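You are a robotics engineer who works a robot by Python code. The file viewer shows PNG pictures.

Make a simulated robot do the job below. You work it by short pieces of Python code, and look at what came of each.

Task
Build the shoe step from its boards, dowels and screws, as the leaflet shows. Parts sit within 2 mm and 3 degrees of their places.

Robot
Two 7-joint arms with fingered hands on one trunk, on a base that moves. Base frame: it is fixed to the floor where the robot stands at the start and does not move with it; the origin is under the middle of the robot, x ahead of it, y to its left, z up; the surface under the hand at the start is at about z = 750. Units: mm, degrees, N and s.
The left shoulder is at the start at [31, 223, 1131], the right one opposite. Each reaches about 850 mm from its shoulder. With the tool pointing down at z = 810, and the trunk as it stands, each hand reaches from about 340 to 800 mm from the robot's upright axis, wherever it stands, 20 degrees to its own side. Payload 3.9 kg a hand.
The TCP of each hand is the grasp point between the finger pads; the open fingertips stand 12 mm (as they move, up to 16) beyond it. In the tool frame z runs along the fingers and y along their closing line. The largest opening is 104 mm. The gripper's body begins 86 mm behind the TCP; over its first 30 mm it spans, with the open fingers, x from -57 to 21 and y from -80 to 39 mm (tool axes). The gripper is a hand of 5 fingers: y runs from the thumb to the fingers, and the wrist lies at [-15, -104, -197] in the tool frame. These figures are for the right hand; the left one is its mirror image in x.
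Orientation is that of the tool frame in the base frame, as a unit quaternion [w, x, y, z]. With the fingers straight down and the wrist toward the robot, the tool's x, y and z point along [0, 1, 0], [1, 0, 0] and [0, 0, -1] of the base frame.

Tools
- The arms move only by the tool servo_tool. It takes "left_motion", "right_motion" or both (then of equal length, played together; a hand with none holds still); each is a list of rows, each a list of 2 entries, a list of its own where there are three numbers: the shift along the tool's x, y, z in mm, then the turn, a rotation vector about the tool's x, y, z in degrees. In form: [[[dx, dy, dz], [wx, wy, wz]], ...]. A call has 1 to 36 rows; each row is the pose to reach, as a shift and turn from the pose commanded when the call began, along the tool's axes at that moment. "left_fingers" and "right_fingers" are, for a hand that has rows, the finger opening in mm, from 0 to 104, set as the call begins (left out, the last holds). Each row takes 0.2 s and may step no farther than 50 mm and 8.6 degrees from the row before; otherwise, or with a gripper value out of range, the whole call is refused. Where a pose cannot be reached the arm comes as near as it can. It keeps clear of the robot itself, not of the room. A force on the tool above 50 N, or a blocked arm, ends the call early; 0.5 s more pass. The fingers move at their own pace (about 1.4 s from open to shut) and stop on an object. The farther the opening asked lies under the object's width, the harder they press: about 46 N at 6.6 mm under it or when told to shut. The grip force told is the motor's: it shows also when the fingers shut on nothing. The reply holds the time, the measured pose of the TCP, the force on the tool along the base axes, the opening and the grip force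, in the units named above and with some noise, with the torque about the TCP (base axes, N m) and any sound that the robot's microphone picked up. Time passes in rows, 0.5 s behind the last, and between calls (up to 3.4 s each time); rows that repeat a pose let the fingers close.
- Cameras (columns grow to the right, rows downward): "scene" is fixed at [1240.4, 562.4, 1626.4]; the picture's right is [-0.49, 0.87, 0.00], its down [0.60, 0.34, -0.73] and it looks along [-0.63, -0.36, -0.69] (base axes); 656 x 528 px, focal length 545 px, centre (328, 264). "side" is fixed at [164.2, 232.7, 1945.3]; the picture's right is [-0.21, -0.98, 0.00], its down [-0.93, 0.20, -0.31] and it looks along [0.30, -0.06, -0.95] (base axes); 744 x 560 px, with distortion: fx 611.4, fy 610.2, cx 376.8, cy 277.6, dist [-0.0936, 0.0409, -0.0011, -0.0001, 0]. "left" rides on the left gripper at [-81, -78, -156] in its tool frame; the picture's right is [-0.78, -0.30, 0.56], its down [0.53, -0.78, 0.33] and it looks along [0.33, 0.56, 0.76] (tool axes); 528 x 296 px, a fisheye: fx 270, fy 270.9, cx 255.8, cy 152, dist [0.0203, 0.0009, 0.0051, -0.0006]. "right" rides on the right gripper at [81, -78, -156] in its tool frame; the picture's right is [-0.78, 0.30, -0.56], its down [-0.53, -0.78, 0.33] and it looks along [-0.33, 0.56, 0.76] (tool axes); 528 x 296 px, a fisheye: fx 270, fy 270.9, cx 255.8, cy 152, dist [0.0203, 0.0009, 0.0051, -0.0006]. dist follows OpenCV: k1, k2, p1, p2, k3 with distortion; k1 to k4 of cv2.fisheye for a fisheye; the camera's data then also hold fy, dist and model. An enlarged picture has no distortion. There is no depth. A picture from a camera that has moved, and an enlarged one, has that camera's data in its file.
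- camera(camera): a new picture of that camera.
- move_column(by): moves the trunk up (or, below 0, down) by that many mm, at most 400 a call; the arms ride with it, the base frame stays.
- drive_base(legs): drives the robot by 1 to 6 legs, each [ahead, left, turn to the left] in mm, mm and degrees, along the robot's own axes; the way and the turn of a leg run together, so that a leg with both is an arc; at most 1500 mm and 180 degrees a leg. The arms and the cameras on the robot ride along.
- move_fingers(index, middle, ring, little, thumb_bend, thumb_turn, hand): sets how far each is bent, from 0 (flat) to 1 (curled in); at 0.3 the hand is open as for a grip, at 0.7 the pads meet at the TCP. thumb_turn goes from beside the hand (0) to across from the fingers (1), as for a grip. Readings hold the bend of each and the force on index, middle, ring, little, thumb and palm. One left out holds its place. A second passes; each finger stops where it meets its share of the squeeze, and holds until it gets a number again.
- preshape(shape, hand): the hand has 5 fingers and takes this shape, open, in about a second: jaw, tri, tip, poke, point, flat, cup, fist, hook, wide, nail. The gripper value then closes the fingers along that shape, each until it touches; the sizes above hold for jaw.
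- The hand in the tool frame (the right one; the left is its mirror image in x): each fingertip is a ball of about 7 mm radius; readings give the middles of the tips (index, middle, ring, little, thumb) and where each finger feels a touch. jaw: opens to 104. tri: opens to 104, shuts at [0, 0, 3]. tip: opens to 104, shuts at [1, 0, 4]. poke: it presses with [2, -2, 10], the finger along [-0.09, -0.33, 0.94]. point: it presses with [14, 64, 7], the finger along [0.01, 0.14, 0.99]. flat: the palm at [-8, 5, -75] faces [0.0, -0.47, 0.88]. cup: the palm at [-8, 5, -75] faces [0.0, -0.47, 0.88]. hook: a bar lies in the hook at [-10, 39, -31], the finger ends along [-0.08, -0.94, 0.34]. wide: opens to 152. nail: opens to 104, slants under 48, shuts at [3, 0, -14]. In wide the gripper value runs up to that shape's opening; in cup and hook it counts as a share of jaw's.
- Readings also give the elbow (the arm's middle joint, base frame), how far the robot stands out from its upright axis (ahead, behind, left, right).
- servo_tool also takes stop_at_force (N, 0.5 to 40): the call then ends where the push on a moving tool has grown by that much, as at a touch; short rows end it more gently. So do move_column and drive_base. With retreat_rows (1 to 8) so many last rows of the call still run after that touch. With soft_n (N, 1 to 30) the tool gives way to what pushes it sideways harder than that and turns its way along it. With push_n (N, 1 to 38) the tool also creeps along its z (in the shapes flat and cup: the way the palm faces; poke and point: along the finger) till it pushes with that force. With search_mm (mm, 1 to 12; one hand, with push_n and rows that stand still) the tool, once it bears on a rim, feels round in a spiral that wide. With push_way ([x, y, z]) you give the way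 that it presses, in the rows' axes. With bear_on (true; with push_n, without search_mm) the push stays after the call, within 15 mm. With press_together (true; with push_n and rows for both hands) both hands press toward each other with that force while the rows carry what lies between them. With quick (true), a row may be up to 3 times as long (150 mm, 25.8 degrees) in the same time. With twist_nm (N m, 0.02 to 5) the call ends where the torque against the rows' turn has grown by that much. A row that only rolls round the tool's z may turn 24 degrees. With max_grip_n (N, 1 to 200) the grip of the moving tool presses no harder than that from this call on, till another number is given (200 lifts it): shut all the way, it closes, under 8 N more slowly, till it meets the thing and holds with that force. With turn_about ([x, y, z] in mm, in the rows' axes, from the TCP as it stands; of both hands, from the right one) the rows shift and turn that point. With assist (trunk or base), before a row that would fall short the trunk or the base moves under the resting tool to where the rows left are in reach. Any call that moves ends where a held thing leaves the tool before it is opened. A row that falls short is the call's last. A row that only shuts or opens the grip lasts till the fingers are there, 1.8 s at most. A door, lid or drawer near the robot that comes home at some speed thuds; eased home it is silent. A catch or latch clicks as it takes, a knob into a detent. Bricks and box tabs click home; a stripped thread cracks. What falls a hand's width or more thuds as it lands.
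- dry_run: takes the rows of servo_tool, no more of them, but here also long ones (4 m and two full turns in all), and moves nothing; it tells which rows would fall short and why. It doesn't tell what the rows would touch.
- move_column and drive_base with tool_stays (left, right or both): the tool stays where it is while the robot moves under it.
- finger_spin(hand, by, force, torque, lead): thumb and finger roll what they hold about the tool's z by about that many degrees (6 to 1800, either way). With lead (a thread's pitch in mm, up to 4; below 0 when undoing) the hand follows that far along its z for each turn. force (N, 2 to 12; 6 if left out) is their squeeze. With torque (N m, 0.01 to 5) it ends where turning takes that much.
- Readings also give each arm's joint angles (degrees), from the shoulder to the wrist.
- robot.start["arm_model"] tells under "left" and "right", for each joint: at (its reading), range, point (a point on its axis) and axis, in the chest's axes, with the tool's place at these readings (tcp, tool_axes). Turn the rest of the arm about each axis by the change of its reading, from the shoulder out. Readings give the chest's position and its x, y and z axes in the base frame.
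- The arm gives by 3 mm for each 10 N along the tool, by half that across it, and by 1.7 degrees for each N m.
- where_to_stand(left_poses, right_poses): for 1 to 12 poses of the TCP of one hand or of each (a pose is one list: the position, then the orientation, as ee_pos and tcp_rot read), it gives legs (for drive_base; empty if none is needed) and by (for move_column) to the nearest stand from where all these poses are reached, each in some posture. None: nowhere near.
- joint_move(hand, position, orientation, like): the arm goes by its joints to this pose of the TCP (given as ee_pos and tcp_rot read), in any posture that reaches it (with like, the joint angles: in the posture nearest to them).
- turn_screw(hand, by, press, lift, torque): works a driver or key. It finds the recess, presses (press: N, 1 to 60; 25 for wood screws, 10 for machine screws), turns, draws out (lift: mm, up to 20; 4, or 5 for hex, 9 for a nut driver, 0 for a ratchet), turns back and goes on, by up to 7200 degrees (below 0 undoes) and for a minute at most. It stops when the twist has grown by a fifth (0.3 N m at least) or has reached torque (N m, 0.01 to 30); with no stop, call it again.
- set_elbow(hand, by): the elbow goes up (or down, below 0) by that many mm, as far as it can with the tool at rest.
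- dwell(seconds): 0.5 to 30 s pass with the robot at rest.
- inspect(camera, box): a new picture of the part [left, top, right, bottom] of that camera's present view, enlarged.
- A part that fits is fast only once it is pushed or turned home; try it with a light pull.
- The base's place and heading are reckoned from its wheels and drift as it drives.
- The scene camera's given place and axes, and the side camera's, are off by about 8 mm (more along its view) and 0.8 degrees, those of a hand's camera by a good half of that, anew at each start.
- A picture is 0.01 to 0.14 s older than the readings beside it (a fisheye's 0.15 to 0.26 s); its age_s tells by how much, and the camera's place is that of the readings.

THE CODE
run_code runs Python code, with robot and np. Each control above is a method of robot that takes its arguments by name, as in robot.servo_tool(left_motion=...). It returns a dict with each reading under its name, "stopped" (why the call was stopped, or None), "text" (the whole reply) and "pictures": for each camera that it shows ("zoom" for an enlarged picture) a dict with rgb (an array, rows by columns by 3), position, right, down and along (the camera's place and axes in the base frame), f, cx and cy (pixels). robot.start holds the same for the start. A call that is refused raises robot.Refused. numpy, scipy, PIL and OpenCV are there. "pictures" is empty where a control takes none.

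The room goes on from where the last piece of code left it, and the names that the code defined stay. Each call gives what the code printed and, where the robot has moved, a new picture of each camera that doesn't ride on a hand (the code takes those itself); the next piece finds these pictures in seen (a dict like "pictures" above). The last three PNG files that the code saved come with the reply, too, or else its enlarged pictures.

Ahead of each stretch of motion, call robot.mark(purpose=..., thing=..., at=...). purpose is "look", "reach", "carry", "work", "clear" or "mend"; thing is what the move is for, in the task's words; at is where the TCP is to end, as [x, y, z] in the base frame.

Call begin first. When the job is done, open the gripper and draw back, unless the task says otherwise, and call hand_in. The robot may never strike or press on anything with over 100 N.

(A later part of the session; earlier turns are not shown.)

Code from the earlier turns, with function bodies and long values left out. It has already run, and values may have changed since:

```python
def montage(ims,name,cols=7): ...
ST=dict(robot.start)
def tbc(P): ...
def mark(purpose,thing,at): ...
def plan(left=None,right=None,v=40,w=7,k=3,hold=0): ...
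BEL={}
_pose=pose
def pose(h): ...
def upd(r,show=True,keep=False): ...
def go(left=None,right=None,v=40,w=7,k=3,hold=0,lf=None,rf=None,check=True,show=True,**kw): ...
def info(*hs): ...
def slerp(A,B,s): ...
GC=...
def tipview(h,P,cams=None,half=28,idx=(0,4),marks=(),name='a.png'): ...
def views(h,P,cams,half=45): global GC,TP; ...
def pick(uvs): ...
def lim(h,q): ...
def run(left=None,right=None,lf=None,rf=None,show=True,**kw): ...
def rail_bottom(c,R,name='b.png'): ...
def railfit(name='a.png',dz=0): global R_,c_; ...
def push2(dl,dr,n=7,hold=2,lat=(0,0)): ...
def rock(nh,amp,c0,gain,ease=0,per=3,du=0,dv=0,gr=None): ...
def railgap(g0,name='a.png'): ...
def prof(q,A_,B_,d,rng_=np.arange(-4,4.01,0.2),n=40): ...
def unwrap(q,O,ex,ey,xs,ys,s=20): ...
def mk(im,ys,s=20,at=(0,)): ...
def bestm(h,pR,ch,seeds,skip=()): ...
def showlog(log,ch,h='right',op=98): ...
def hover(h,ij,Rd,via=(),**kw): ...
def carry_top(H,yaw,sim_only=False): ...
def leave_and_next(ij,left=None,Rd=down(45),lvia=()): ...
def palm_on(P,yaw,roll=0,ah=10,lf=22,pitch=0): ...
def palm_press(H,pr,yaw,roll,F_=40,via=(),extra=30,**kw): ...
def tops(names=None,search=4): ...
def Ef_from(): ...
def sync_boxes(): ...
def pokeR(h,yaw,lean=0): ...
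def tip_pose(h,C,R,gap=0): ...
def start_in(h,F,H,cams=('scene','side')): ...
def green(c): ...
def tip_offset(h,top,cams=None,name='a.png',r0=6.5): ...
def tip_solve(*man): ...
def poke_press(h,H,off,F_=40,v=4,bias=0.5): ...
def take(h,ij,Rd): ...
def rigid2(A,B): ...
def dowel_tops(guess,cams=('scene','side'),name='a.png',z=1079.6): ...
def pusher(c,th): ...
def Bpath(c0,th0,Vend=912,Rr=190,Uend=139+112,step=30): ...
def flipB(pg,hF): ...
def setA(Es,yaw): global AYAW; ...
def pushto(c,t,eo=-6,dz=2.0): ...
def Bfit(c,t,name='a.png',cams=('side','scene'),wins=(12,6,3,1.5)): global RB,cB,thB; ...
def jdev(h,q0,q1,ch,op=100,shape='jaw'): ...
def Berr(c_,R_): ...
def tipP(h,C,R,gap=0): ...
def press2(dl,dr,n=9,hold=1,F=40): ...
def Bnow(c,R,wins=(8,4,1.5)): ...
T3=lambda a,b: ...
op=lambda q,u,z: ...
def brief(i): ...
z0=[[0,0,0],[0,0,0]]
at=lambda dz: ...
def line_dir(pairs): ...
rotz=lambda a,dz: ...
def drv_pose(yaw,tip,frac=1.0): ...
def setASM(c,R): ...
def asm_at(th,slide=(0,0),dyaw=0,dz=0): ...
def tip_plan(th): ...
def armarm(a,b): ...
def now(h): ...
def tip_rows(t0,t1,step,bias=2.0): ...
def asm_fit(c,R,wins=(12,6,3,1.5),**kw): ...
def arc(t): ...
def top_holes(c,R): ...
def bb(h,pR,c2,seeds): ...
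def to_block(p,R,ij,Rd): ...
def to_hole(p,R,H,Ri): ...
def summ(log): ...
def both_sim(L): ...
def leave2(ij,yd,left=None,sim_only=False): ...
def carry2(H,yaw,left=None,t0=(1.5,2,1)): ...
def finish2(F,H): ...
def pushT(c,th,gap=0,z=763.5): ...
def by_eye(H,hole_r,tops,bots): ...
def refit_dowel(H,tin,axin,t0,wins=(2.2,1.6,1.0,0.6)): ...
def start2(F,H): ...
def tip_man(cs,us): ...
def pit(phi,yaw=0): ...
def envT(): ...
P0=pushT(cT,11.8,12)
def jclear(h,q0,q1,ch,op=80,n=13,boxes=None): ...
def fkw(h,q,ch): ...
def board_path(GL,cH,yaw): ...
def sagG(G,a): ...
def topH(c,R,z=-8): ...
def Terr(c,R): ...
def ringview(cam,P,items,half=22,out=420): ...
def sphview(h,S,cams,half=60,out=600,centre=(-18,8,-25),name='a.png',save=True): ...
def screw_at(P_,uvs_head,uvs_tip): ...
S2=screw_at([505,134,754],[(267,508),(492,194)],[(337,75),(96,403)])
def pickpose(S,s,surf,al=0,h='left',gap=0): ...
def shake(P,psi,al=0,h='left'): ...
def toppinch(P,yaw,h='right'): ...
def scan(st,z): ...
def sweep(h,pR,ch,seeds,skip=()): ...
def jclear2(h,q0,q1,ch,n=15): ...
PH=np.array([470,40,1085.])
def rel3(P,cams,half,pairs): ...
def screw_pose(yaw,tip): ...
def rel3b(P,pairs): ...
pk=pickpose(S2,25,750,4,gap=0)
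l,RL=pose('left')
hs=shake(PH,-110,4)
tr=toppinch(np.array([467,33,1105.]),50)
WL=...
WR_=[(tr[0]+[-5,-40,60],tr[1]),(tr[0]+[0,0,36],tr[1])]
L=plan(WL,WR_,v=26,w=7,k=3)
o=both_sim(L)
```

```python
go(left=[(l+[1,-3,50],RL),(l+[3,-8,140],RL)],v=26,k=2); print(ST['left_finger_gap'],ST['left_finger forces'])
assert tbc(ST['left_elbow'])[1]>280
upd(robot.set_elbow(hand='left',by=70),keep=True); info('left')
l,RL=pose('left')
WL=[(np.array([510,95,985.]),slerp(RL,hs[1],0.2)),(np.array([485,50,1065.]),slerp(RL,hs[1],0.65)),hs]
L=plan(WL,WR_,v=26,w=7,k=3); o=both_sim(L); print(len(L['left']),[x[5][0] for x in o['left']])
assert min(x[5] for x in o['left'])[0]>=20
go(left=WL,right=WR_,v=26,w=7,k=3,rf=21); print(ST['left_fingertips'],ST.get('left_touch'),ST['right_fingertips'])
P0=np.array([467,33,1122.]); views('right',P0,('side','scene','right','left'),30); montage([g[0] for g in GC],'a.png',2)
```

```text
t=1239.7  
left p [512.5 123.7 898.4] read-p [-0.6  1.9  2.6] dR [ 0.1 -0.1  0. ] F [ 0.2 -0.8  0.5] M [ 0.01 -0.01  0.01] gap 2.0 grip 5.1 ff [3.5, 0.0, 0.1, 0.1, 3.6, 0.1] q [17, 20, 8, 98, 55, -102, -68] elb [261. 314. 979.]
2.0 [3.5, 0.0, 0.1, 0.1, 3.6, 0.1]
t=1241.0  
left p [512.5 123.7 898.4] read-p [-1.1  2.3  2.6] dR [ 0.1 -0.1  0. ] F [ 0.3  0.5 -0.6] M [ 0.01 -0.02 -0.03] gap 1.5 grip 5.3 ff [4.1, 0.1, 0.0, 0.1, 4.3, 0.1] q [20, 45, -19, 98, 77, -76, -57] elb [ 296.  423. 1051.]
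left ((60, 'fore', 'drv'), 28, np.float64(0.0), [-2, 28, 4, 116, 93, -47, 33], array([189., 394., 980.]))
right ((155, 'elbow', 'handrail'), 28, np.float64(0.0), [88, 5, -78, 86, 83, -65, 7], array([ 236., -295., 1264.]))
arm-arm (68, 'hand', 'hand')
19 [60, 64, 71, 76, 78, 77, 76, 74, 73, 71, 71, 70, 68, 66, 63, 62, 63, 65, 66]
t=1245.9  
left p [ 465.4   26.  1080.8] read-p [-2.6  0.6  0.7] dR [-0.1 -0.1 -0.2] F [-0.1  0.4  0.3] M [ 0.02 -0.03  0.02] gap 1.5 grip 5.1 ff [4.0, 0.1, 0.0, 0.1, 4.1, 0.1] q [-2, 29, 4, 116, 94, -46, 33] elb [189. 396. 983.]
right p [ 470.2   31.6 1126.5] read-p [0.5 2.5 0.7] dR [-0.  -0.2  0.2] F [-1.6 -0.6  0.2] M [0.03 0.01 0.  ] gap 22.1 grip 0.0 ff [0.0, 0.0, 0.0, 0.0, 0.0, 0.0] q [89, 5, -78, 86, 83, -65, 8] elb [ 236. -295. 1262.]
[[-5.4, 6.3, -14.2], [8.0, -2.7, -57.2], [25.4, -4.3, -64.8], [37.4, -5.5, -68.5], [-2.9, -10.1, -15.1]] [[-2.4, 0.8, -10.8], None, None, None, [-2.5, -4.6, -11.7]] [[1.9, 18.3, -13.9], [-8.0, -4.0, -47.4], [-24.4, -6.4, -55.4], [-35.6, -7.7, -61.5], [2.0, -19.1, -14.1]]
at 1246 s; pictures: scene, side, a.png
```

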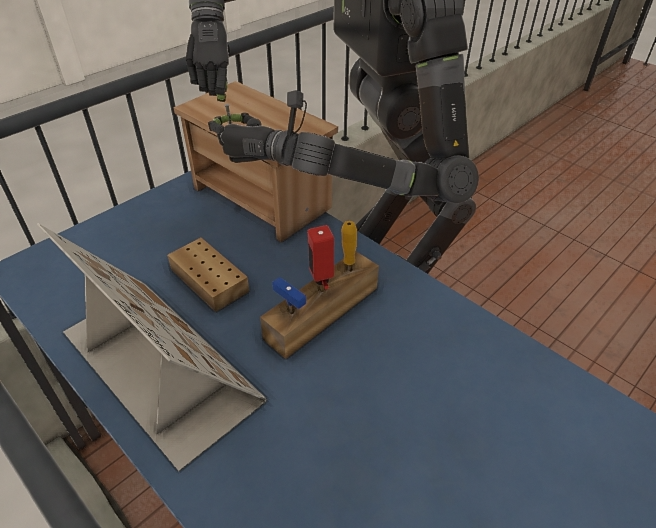

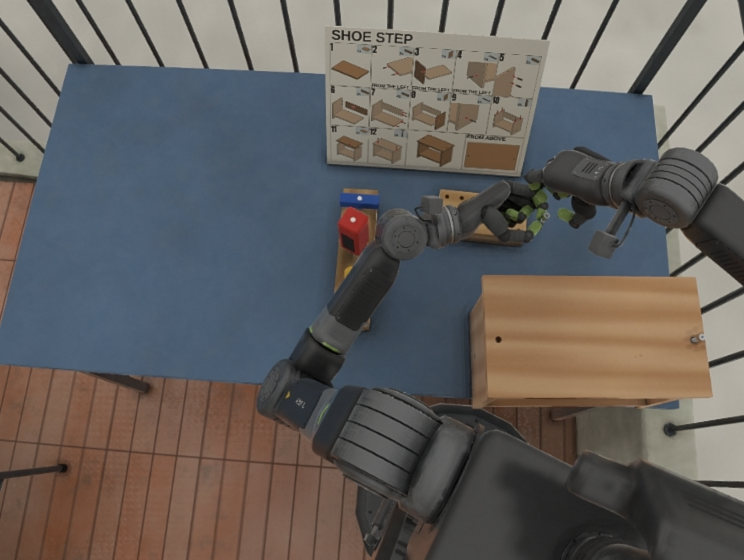

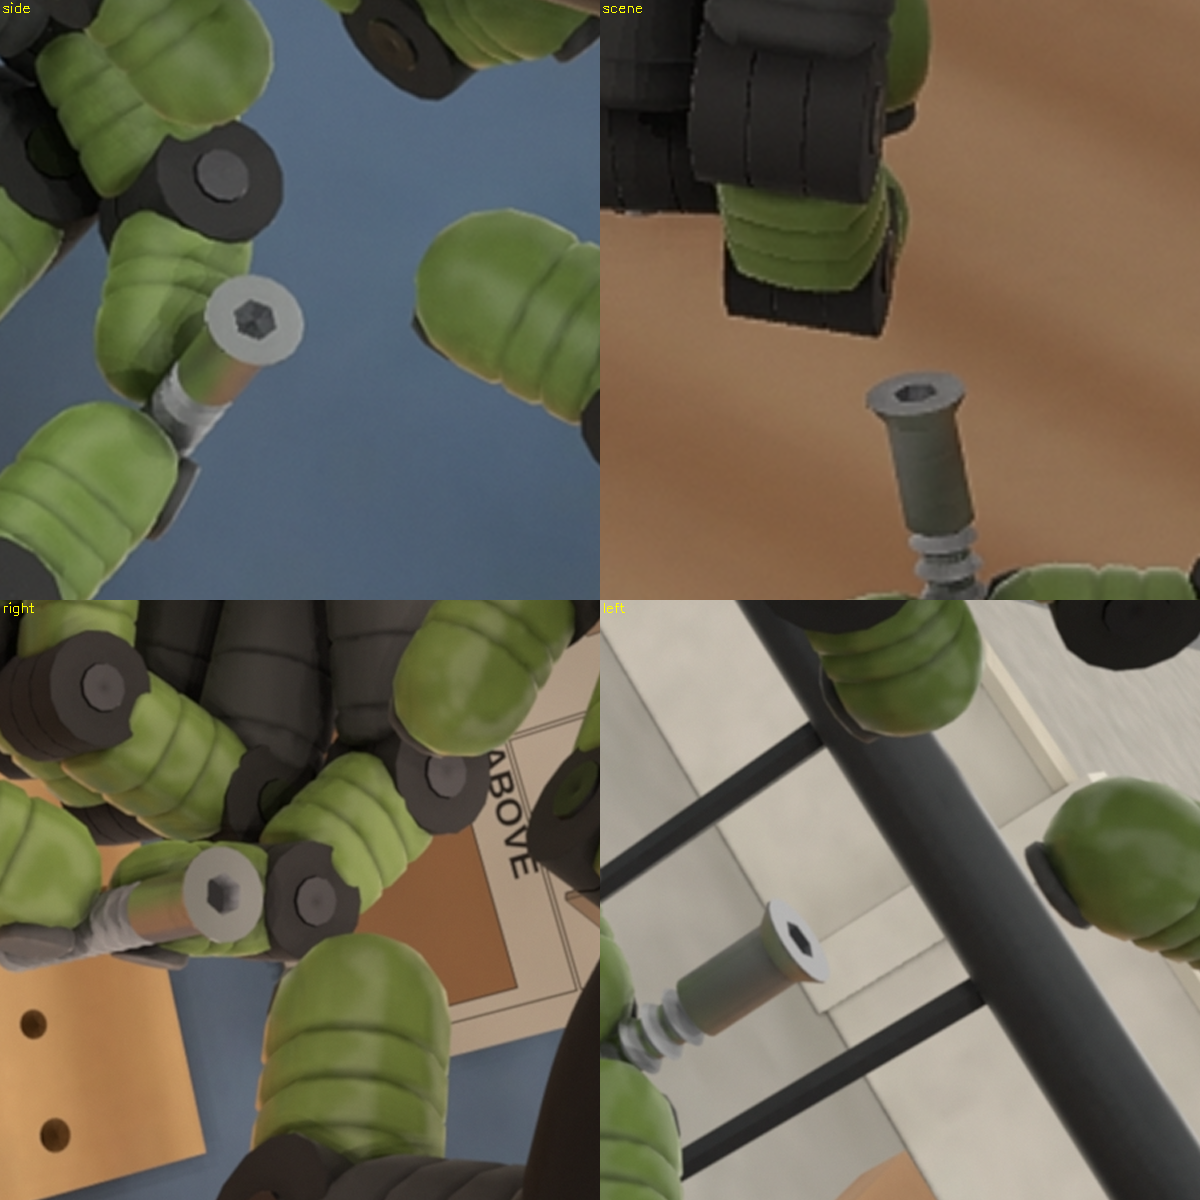

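```python
Xf=pick([(255,320),(316,394),None,None]); x=rel3b(Xf,{0:((346,169),(255,320)),2:((412,253),(223,294)),3:((411,156),(198,340))})
ax=line_dir({1:((316,394),(348,570)),3:((198,340),(50,440)),2:((223,294),(100,322)),0:((255,320),(185,405))}); print(ax.round(3))
p,RR=pose('right'); want=RR@[0,1.8,0]+7.2*ax; tgt=p+want-x; print((tgt-p).round(1))
assert np.linalg.norm((tgt-p)[:2])<8
mark('reach','screw',tgt)
go(right=[(np.r_[tgt[:2],tgt[2]+20],RR),(tgt,RR)],v=7,k=1,hold=1); info('left')
P0=Xf+7.5*ax; views('right',P0,('side','right','left'),26); montage([g[0] for g in GC],'a.png',3)
```

```text
[ 468.28   35.23 1113.2 ] [0.23, 0.23]
rel [ 3.89 -1.9  27.59] res [ 0.33  0.35  0.43 -0.42 -0.21  0.24]
[-0.02  0.07 -1.  ]
[ -2.9   3.8 -34.8]
t=1247.7  
right p [ 467.3   35.4 1091.7] read-p [0.8 2.6 1. ] dR [-0.  -0.2  0.2] F [ 0.1 -1.3 -0.3] M [ 0.03  0.01 -0.01] gap 22.1 grip 0.1 ff [0.0, 0.0, 0.0, 0.0, 0.1, 0.0] q [86, 5, -81, 87, 80, -62, 9] elb [ 236. -295. 1246.]
left p [ 465.4   26.  1080.8] read-p [-2.7  0.6  0.6] dR [-0.1 -0.1 -0.2] F [ 0.3 -0.   0. ] M [-0.02 -0.01 -0.01] gap 1.5 grip 6.0 ff [4.0, 0.0, 0.0, 0.0, 4.2, 0.0] q [-2, 29, 4, 116, 94, -46, 33] elb [189. 396. 983.]
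at 1248 s; pictures: scene, side, a.png
```

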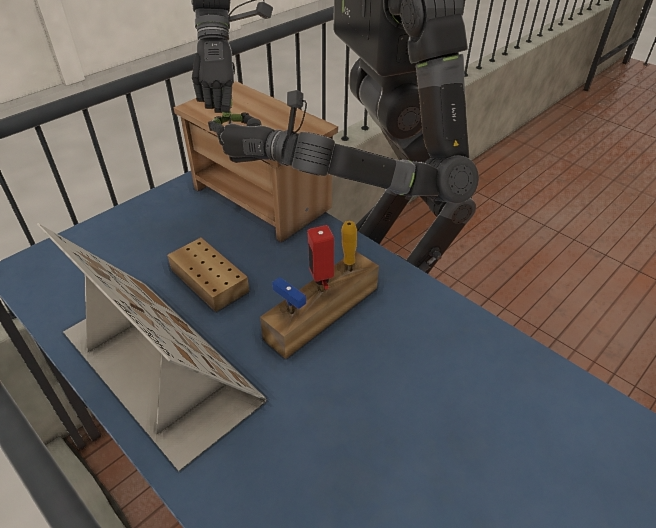

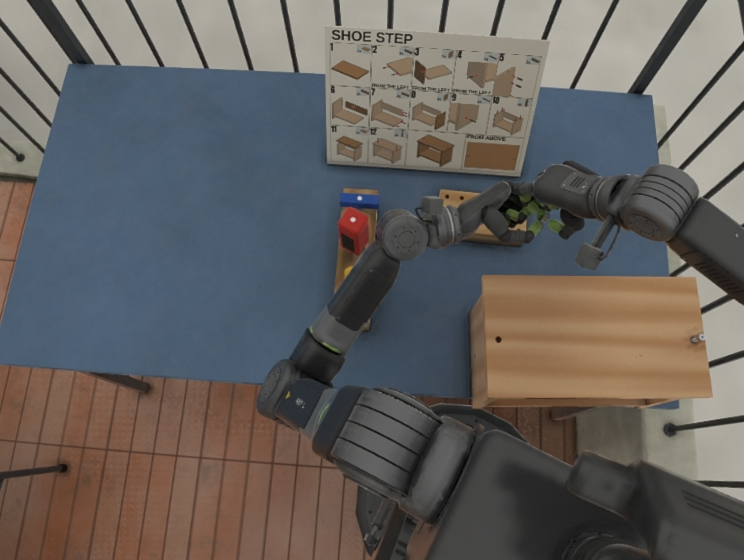

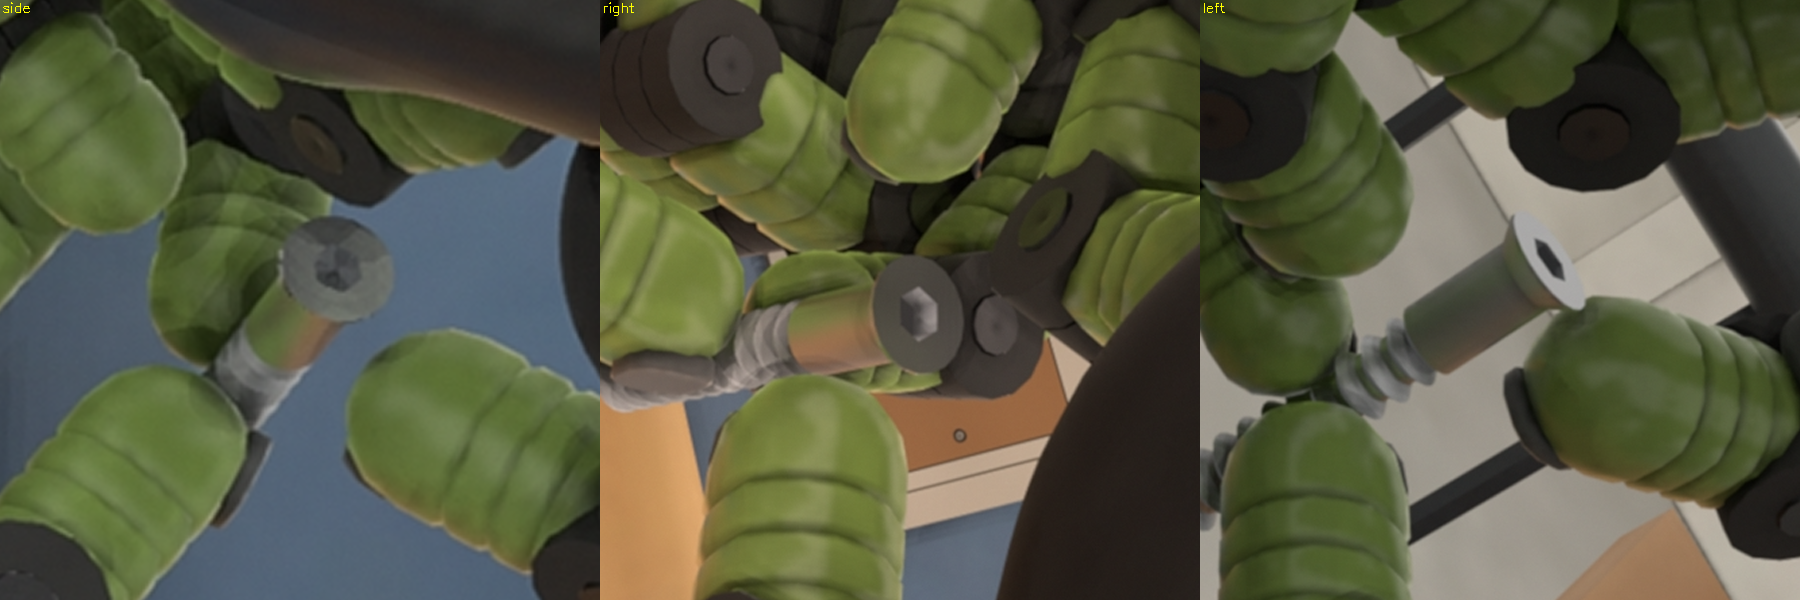

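```python
x=rel3b(P0,{0:((268,283),(338,268)),1:((266,287),(318,314)),2:((265,286),(349,261))})
p,RR=pose('right'); e=RR.T@(want-x); print('to go in tool',e.round(2))
assert np.linalg.norm(e)<3.5
e[1]*=0.7; rows=[[[float(v) for v in e],[0,0,0]]]*8 if np.linalg.norm(e)>0.8 else [z0]*8
upd(robot.servo_tool(right_motion=rows,right_fingers=0,max_grip_n=5),keep=True)
if np.linalg.norm(e)>0.8: BEL['right']=(p+RR@e,RR)
info(); print(ST['right_fingertips'],ST.get('right_touch'),ST['left_fingertips'],ST.get('left_touch'))
views('right',Xf+9*ax,('side','right','left'),26); montage([g[0] for g in GC],'a.png',3)
```

```text
rel [ 1.29  3.97 -6.77] res [ 0.31 -0.05  0.47 -0.29 -0.18  0.59]
to go in tool [-1.14 -1.78  0.42]
t=1249.8  {'left_mean force': [-0.77, -0.67, 0.29], 'right_mean force': [0.74, 0.51, 0.17], 'right_touch': [[0.2, 0.9, -7.6], None, None, None, [0.5, -6.7, -17.7]]}
left p [ 465.4   26.  1080.8] read-p [-2.9  0.   0.7] dR [-0.1 -0.1 -0.2] F [-0.4 -1.6  0.8] M [0.03 0.01 0.03] gap 0.5 grip 4.9 ff [3.6, 0.0, 0.0, 0.0, 4.7, 0.0] q [-2, 29, 4, 116, 94, -46, 33] elb [188. 397. 978.]
right p [ 467.4   33.7 1091.3] read-p [-0.1  2.2  0.7] dR [ 0.  -0.4  0.2] F [ 1.6  0.6 -0.3] M [ 0.03 -0.01  0.01] gap 2.5 grip 4.1 ff [4.4, 0.0, 0.0, 0.0, 3.0, 0.0] q [86, 5, -81, 88, 80, -62, 9] elb [ 238. -296. 1245.]
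[[3.6, 6.4, -12.8], [-8.2, -2.4, -54.3], [-24.1, -7.4, -61.4], [-36.3, -7.1, -68.3], [3.0, -12.3, -14.9]] [[0.2, 0.9, -7.6], None, None, None, [0.5, -6.7, -17.7]] [[-4.7, 5.8, -13.4], [8.0, -2.7, -57.2], [25.4, -4.3, -64.8], [37.4, -5.5, -68.5], [-2.9, -10.1, -15.1]] [[-2.8, 0.9, -10.4], None, None, None, [-2.4, -4.9, -9.3]]
at 1250 s; pictures: scene, side, a.png
```

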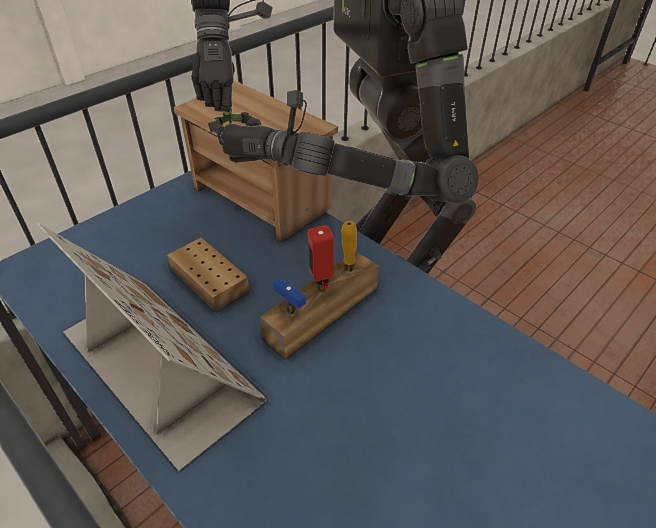

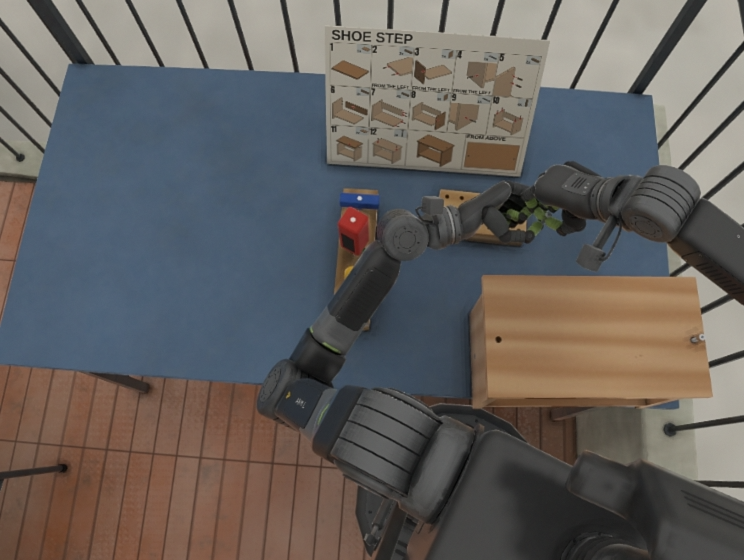

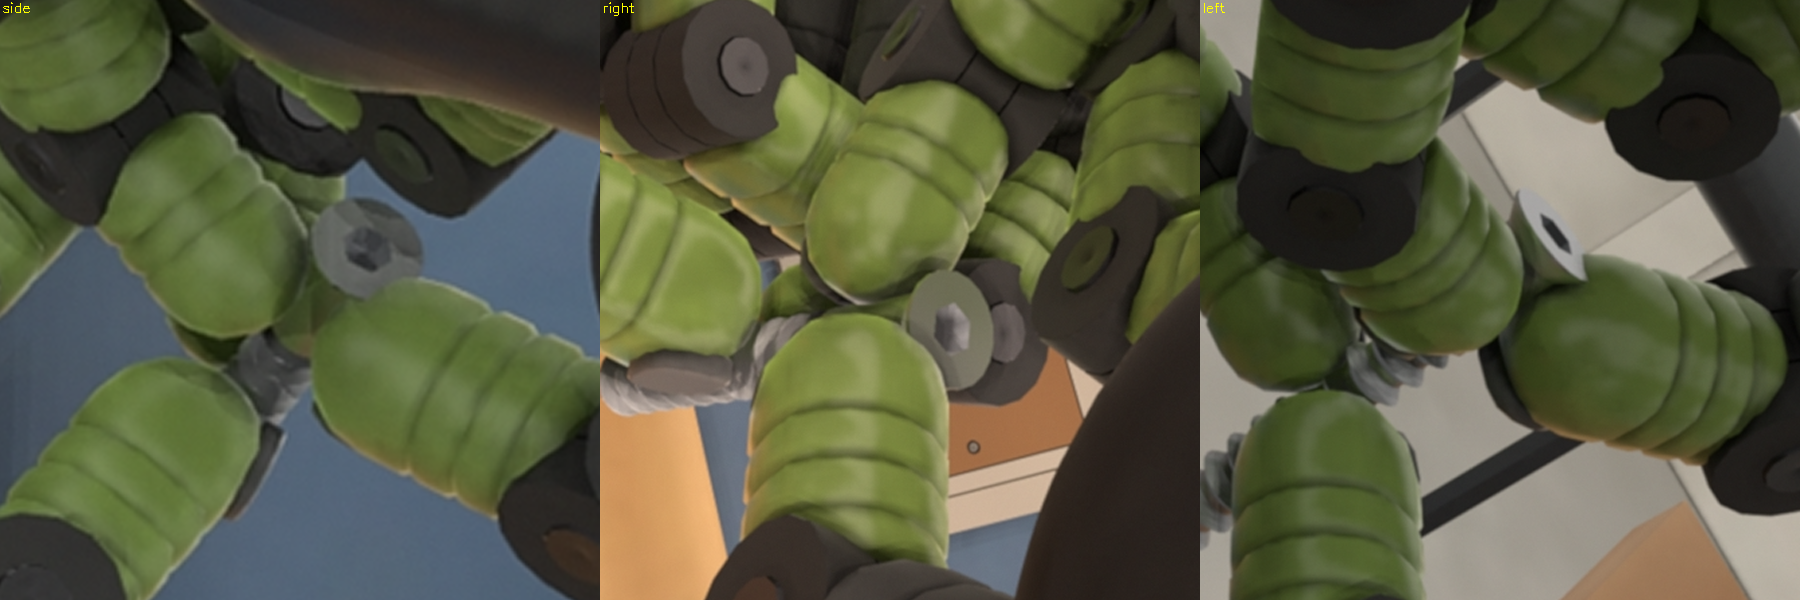

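```python
P0=Xf+18*ax; views('right',P0,('side','scene','right','left'),36); montage([g[0] for g in GC],'a.png',2)
```

```text
at 1250 s; pictures: a.png
```

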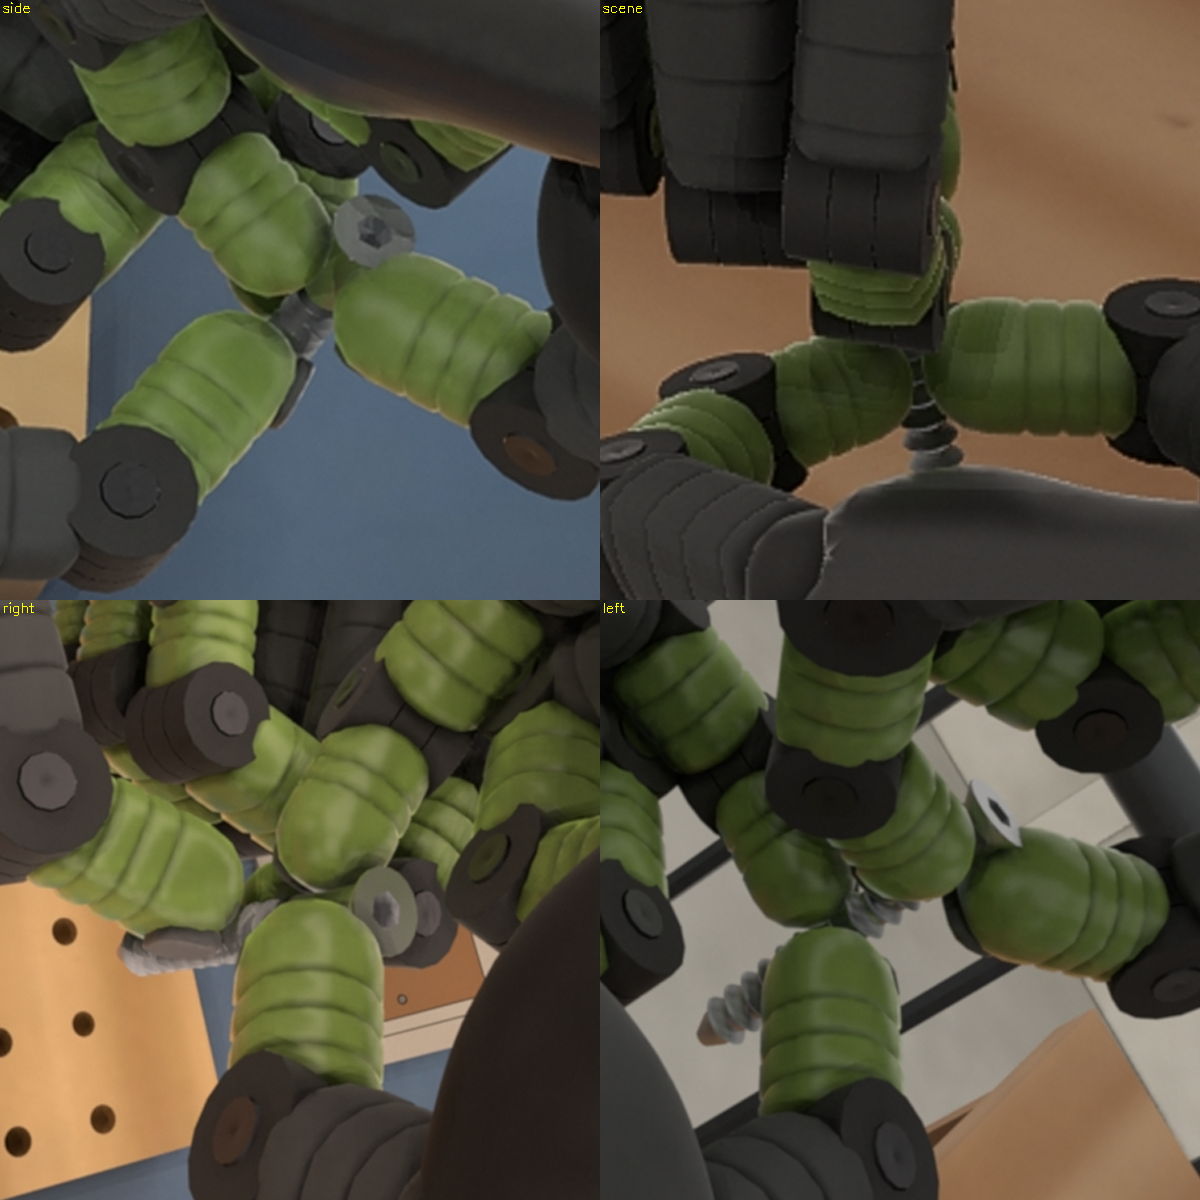

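```python
Xh=pick([(374,231),None,(386,311),(396,213)]); ax2=line_dir({2:((386,311),(125,357)),3:((396,213),(100,437)),0:((374,231),(295,335)),1:((318,355),(333,455))}); print(ax2.round(3))
p,RR=pose('right'); l,RL=pose('left'); print('axis in right tool',(RR.T@ax2).round(3),'in left tool',(RL.T@ax2).round(3))
x=rel3b(Xh,{0:((335,275),(374,231)),2:((326,294),(386,311)),3:((368,268),(396,213))}); xt=RR.T@x; at_=RR.T@ax2
print('mid minus head, tool',xt.round(2),'off axis',(xt-at_*(xt@at_)).round(2))
```

```text
[ 470.42   31.65 1109.18] [0.71, 1.39, 0.7]
[-0.04  0.06 -1.  ]
axis in right tool [0.07 0.02 1.  ] in left tool [ 1.   -0.05  0.03]
rel [-3.86  3.58 -4.98] res [-0.23  0.11 -0.05  0.18  0.07 -0.23]
mid minus head, tool [5.26 0.26 4.98] off axis [ 4.91  0.14 -0.33]
at 1250 s; pictures: none, as the robot has not moved
```

```python
mark('mend','screw',p)
upd(robot.servo_tool(right_motion=[z0]*2,right_fingers=15),keep=True); info(); print(ST['right_fingertips'],ST['left_fingertips'],ST.get('left_touch'))
P0=Xh+7.5*ax2; views('right',P0,('side','right','left'),26); montage([g[0] for g in GC],'a.png',3)
```

```text
t=1251.5  {'left_mean force': [-0.1, -0.11, 0.13], 'right_mean force': [0.38, 0.31, -0.19]}
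left p [ 465.4   26.  1080.8] read-p [-2.6  0.4  0.5] dR [-0.1 -0.1 -0.2] F [0.3 0.2 0. ] M [-0.02  0.03  0.  ] gap 0.6 grip 4.5 ff [3.9, 0.0, 0.0, 0.0, 4.3, 0.0] q [-2, 29, 4, 116, 94, -46, 33] elb [188. 397. 978.]
right p [ 467.4   33.7 1091.3] read-p [-0.1  1.9  1. ] dR [-0.  -0.2  0.2] F [-0.5 -0.5  0.4] M [-0.    0.04  0.  ] gap 14.6 grip 0.1 ff [0.0, 0.0, 0.0, 0.0, 0.1, 0.1] q [86, 5, -81, 88, 80, -62, 9] elb [ 238. -296. 1245.]
[[3.4, 15.4, -12.8], [-8.6, -3.8, -48.1], [-25.9, -7.3, -56.6], [-37.1, -7.0, -62.9], [1.3, -15.3, -15.0]] [[-4.7, 5.8, -13.4], [8.0, -2.7, -57.2], [25.4, -4.3, -64.8], [37.4, -5.5, -68.5], [-2.9, -10.1, -15.1]] [[-1.5, 0.7, -10.5], None, None, None, [-2.3, -6.0, -11.1]]
at 1251 s; pictures: scene, side, a.png
```

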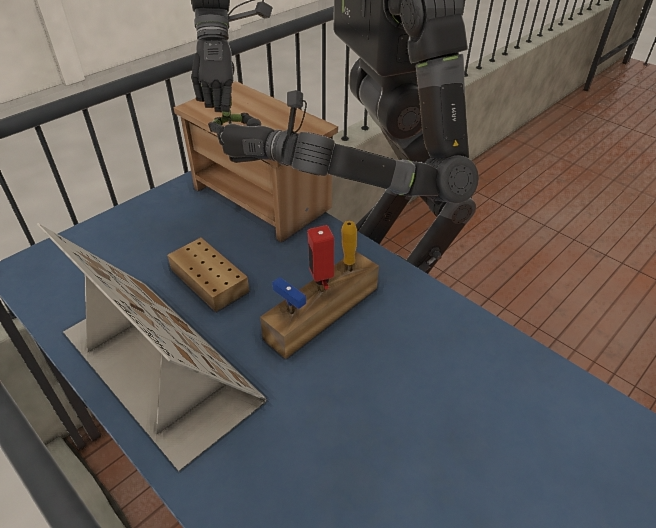

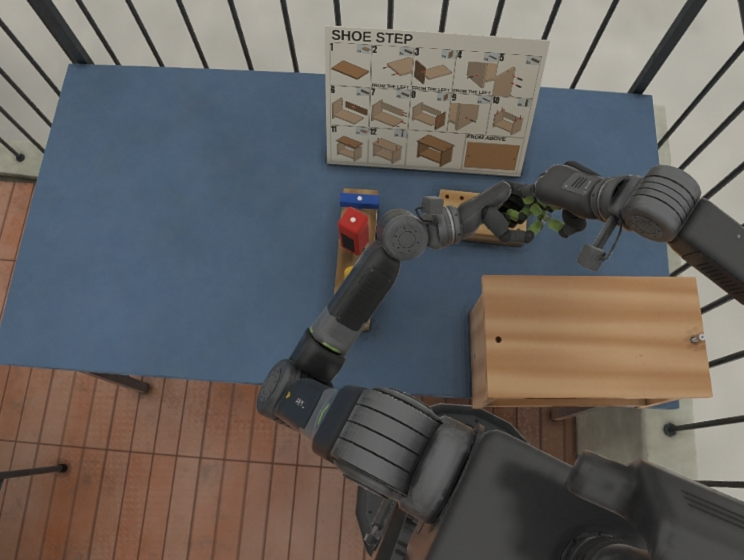

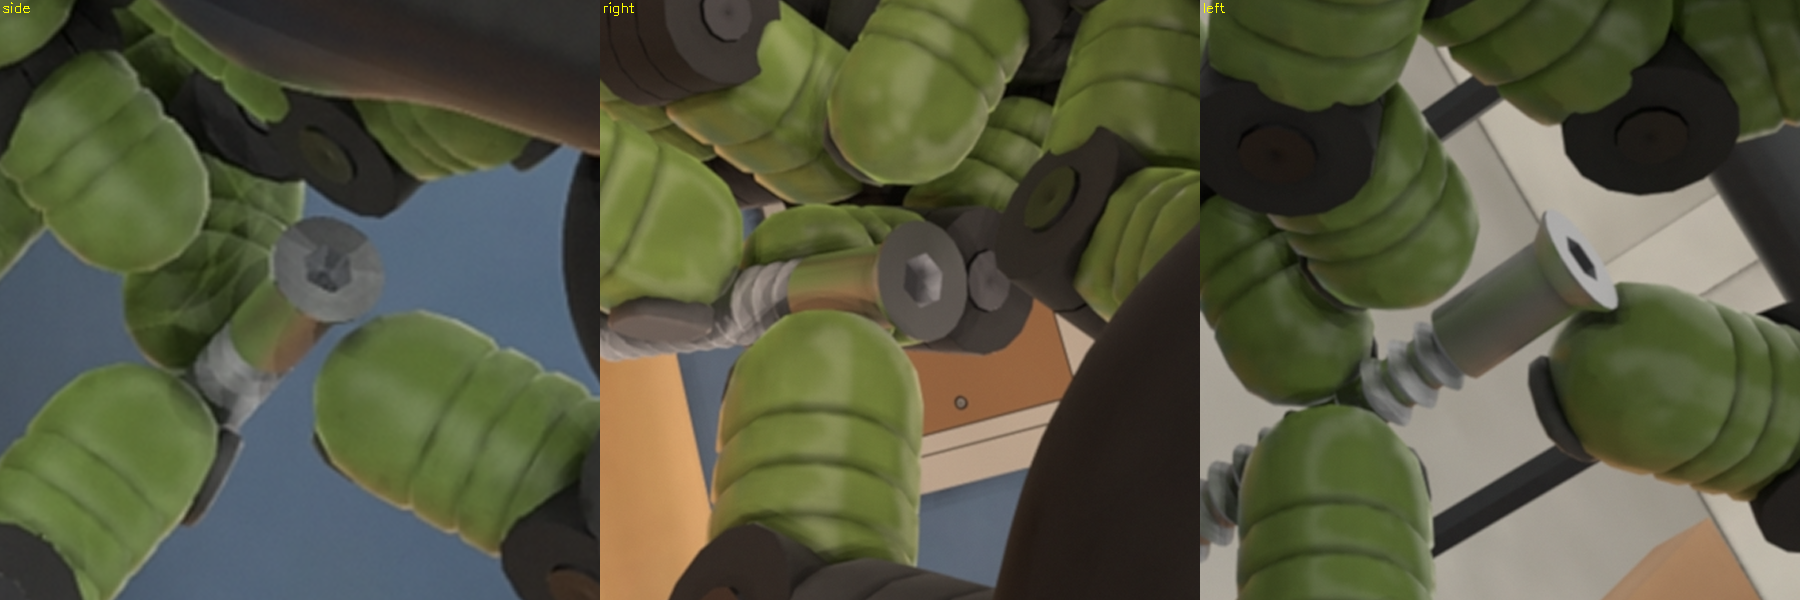

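```python
x=rel3b(P0,{0:((263,294),(328,269)),1:((264,256),(323,281)),2:((313,295),(381,259))})
ax=line_dir({0:((328,269),(225,385)),1:((323,281),(130,305)),2:((381,259),(195,382))}); print(ax.round(3))
p,RR=pose('right'); print('now in tool',(RR.T@x).round(2)); want=RR@[-1.1,2.2,0]+8.3*ax; e=RR.T@(want-x); print('to go',e.round(2))
assert np.linalg.norm(e)<5
go(right=[(p+RR@e,RR)],v=3,k=1,hold=1); info('left')
views('right',P0,('side','right','left'),26); montage([g[0] for g in GC],'a.png',3); print(ST['right_fingertips'])
```

```text
rel [-0.14  3.79 -5.98] res [ 0.27  0.1   0.51 -0.28 -0.19  0.48]
[-0.03  0.12 -0.99]
now in tool [2.54 2.81 5.98]
to go [-2.82 -0.03  2.26]
t=1252.2  
right p [ 469.5   31.9 1089.1] read-p [-0.8  1.8  1.6] dR [-0.  -0.2  0.2] F [-0.5 -0.   1.1] M [-0.01  0.03  0.02] gap 14.6 grip 0.0 ff [0.0, 0.0, 0.1, 0.0, 0.1, 0.0] q [86, 6, -81, 87, 80, -62, 8] elb [ 232. -296. 1244.]
left p [ 465.4   26.  1080.8] read-p [-2.6  0.4  0.5] dR [-0.1 -0.1 -0.2] F [-0.1  0.4 -0.3] M [ 0.04  0.01 -0.01] gap 0.6 grip 5.0 ff [4.0, 0.0, 0.0, 0.0, 4.3, 0.1] q [-2, 29, 4, 116, 94, -46, 33] elb [188. 397. 978.]
[[3.4, 15.4, -12.8], [-8.6, -3.8, -48.1], [-25.2, -7.2, -54.7], [-36.0, -8.3, -62.2], [1.3, -15.3, -15.0]]
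at 1252 s; pictures: scene, side, a.png
```

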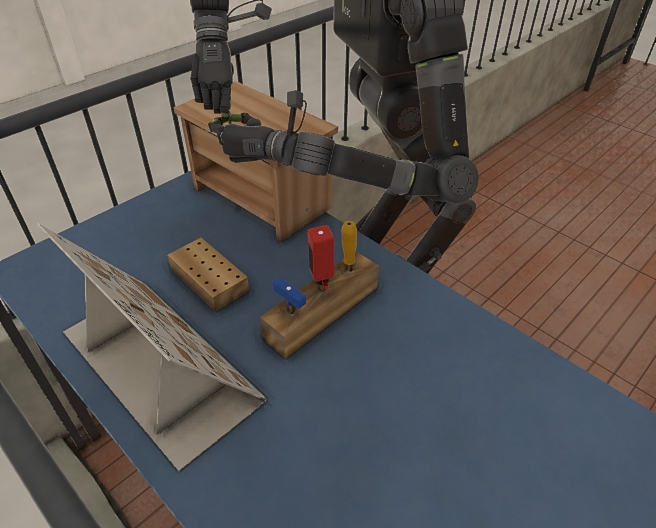

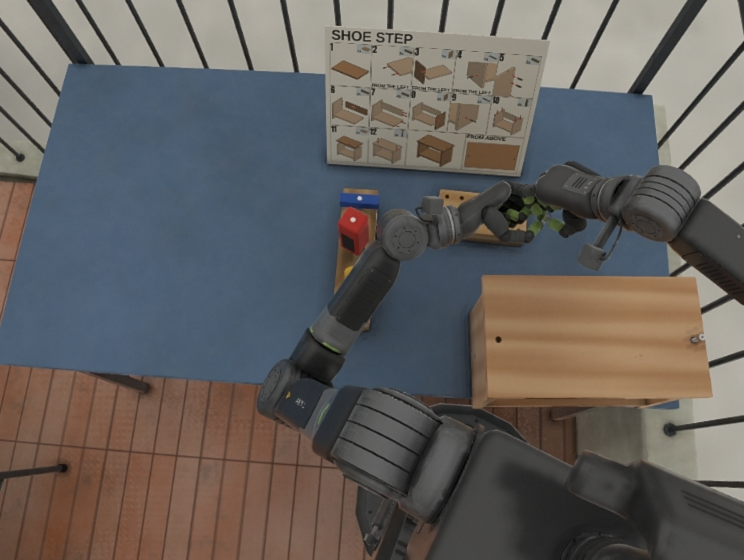

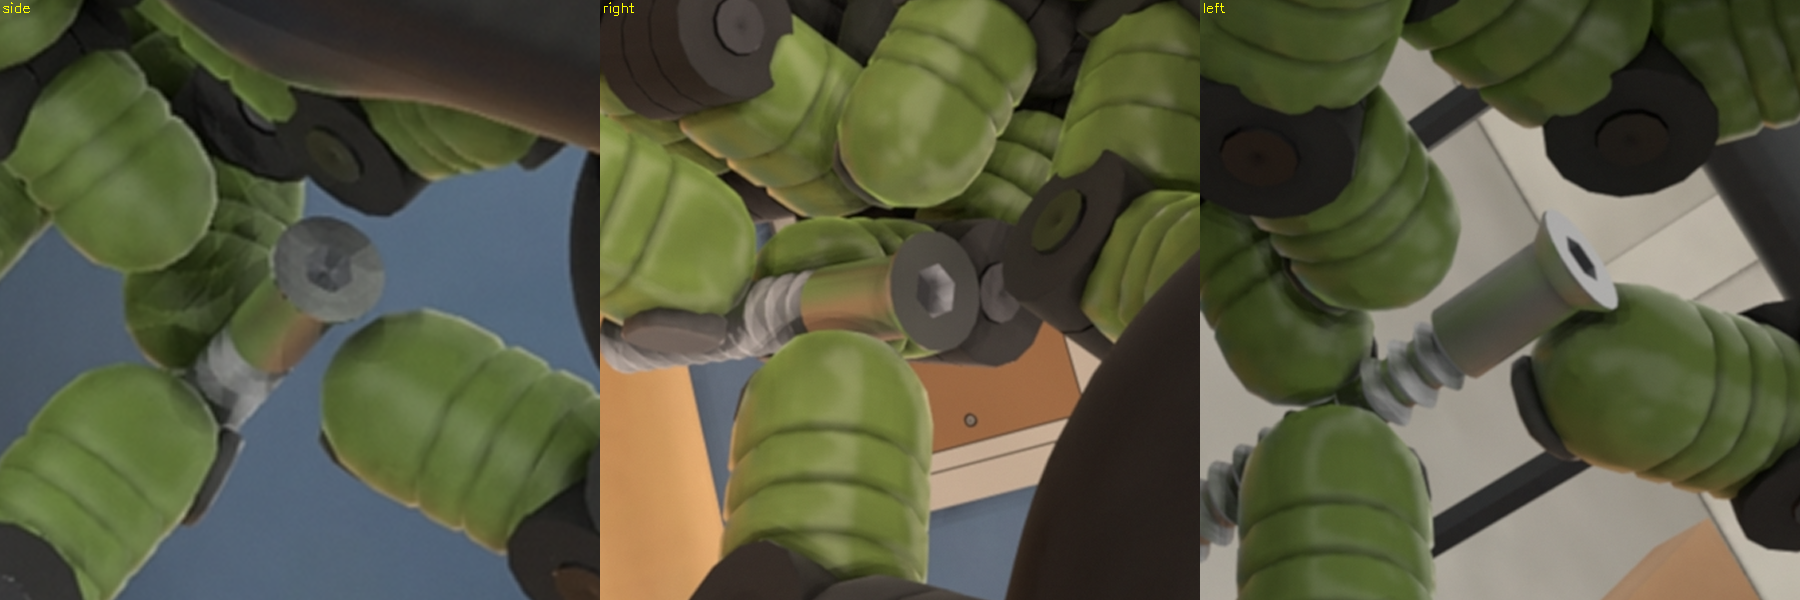

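```python
x=rel3b(P0,{0:((270,293),(328,269)),1:((274,277),(334,291)),2:((295,296),(381,259))})
p,RR=pose('right'); print('now in tool',(RR.T@x).round(2),'axis',(RR.T@ax).round(3)); e=RR.T@(want-x); print('to go',e.round(2))
```

```text
rel [ 0.8   2.88 -7.89] res [ 0.05  0.13  0.49 -0.09 -0.11  0.35]
now in tool [1.24 2.72 7.89] axis [0.1  0.07 0.99]
to go [-1.51  0.07  0.35]
at 1252 s; pictures: none, as the robot has not moved
```

```python
go(right=[(p+RR@[-1.8,0,0.2],RR)],v=3,k=1,show=False)
upd(robot.servo_tool(right_motion=[z0]*7,right_fingers=0,max_grip_n=5),keep=True); info()
print(ST['right_fingertips'],ST.get('right_touch'),ST['left_fingertips'],ST.get('left_touch'))
views('right',P0,('side','right','left'),26); montage([g[0] for g in GC],'a.png',3)
```

```text
t=1254.9  {'left_mean force': [-0.24, 0.13, -0.06], 'right_mean force': [0.28, 0.05, 0.02], 'right_touch': [[4.8, 0.4, -10.0], None, None, None, [5.4, -6.3, -16.9]]}
left p [ 465.4   26.  1080.8] read-p [-2.7  0.3  0.5] dR [-0.1 -0.1 -0.2] F [-0.5 -0.5  0.2] M [-0.01  0.01 -0.02] gap 0.6 grip 4.6 ff [4.3, 0.0, 0.0, 0.0, 4.7, 0.1] q [-2, 29, 4, 116, 94, -46, 33] elb [188. 397. 978.]
right p [ 470.9   30.7 1088.9] read-p [1.4 2.5 1.5] dR [-0.  -0.2  0.2] F [ 1.2 -0.5  0.1] M [ 0.06 -0.06  0.01] gap 2.3 grip 4.3 ff [3.1, 0.0, 0.0, 0.0, 2.6, 0.0] q [86, 5, -81, 87, 80, -62, 8] elb [ 231. -298. 1241.]
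[[3.4, 6.2, -13.6], [-8.7, -3.0, -54.6], [-25.1, -5.7, -61.8], [-37.0, -7.0, -67.1], [2.0, -11.4, -14.9]] [[4.8, 0.4, -10.0], None, None, None, [5.4, -6.3, -16.9]] [[-4.0, 5.6, -12.7], [8.0, -2.7, -57.2], [25.4, -4.3, -64.8], [37.4, -5.5, -68.5], [-2.9, -10.1, -15.1]] [[-0.8, 0.8, -10.7], None, None, None, [-2.2, -5.2, -11.2]]
at 1255 s; pictures: scene, side, a.png
```

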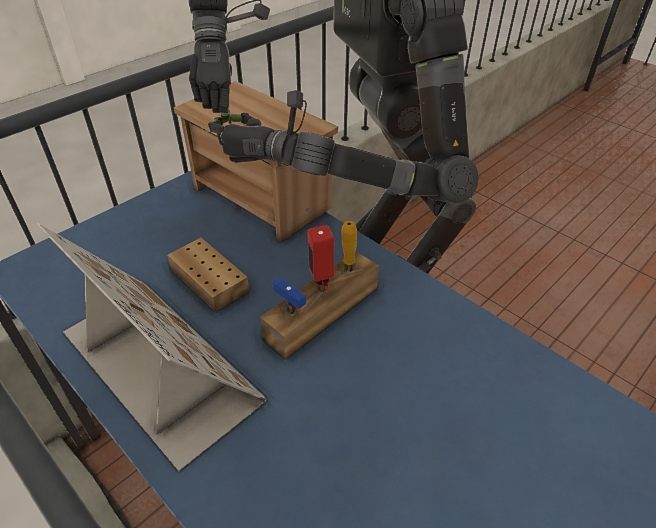

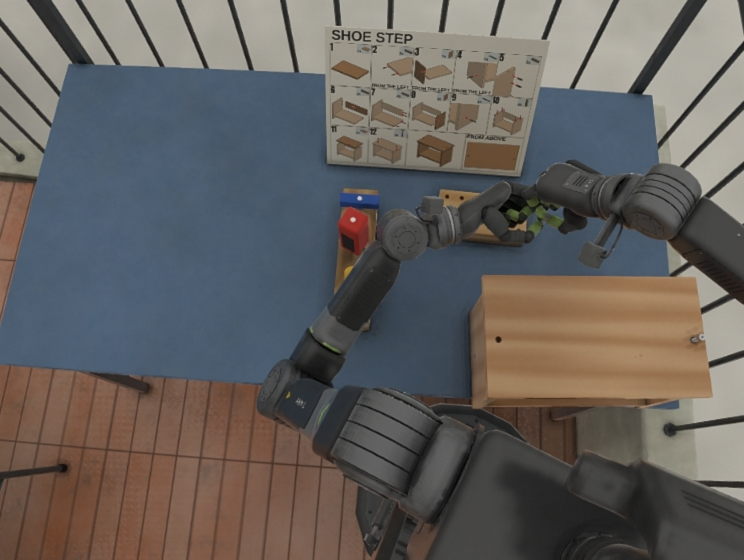

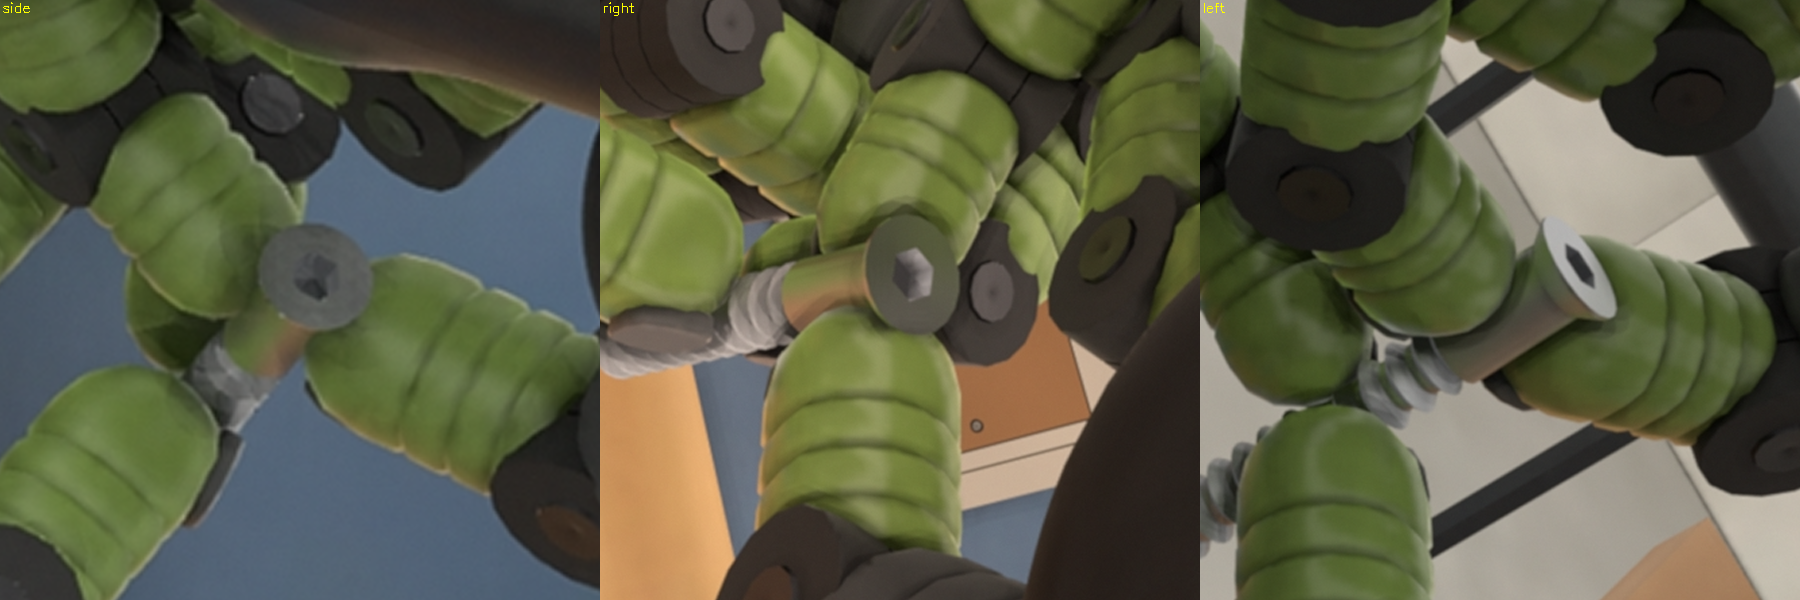

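```python
p,RR=pose('right'); r0=_pose('right')[0].copy()
upd(robot.servo_tool(right_motion=[z0],right_fingers=11),False,keep=True)
go(right=[(p+RR@[1.9,-0.8,0],RR)],v=3,k=1,hold=1); print('moved in tool',(RR.T@(_pose('right')[0]-r0)).round(2),ST['right_fingertips'],ST['left_finger_gap'],ST.get('left_touch'))
views('right',P0,('side','right','left'),26); montage([g[0] for g in GC],'a.png',3)
```

```text
t=1256.8  
right p [ 468.9   31.3 1088.9] read-p [0.7 1.  2.8] dR [-0.2 -0.4  0.1] F [ 0.3 -0.3 -0.8] M [ 0.   -0.01  0.  ] gap 11.5 grip 0.1 ff [0.1, 0.0, 0.1, 0.0, 0.1, 0.0] q [86, 6, -81, 87, 80, -62, 8] elb [ 234. -300. 1244.]
moved in tool [ 1.51 -2.36 -1.3 ] [[3.3, 13.2, -12.7], [-8.5, -4.4, -47.0], [-25.0, -6.7, -54.5], [-37.1, -8.4, -62.3], [2.2, -14.2, -15.0]] 1.0 [[-2.3, 0.4, -9.5], None, None, None, [-2.6, -5.2, -12.4]]
at 1257 s; pictures: scene, side, a.png
```

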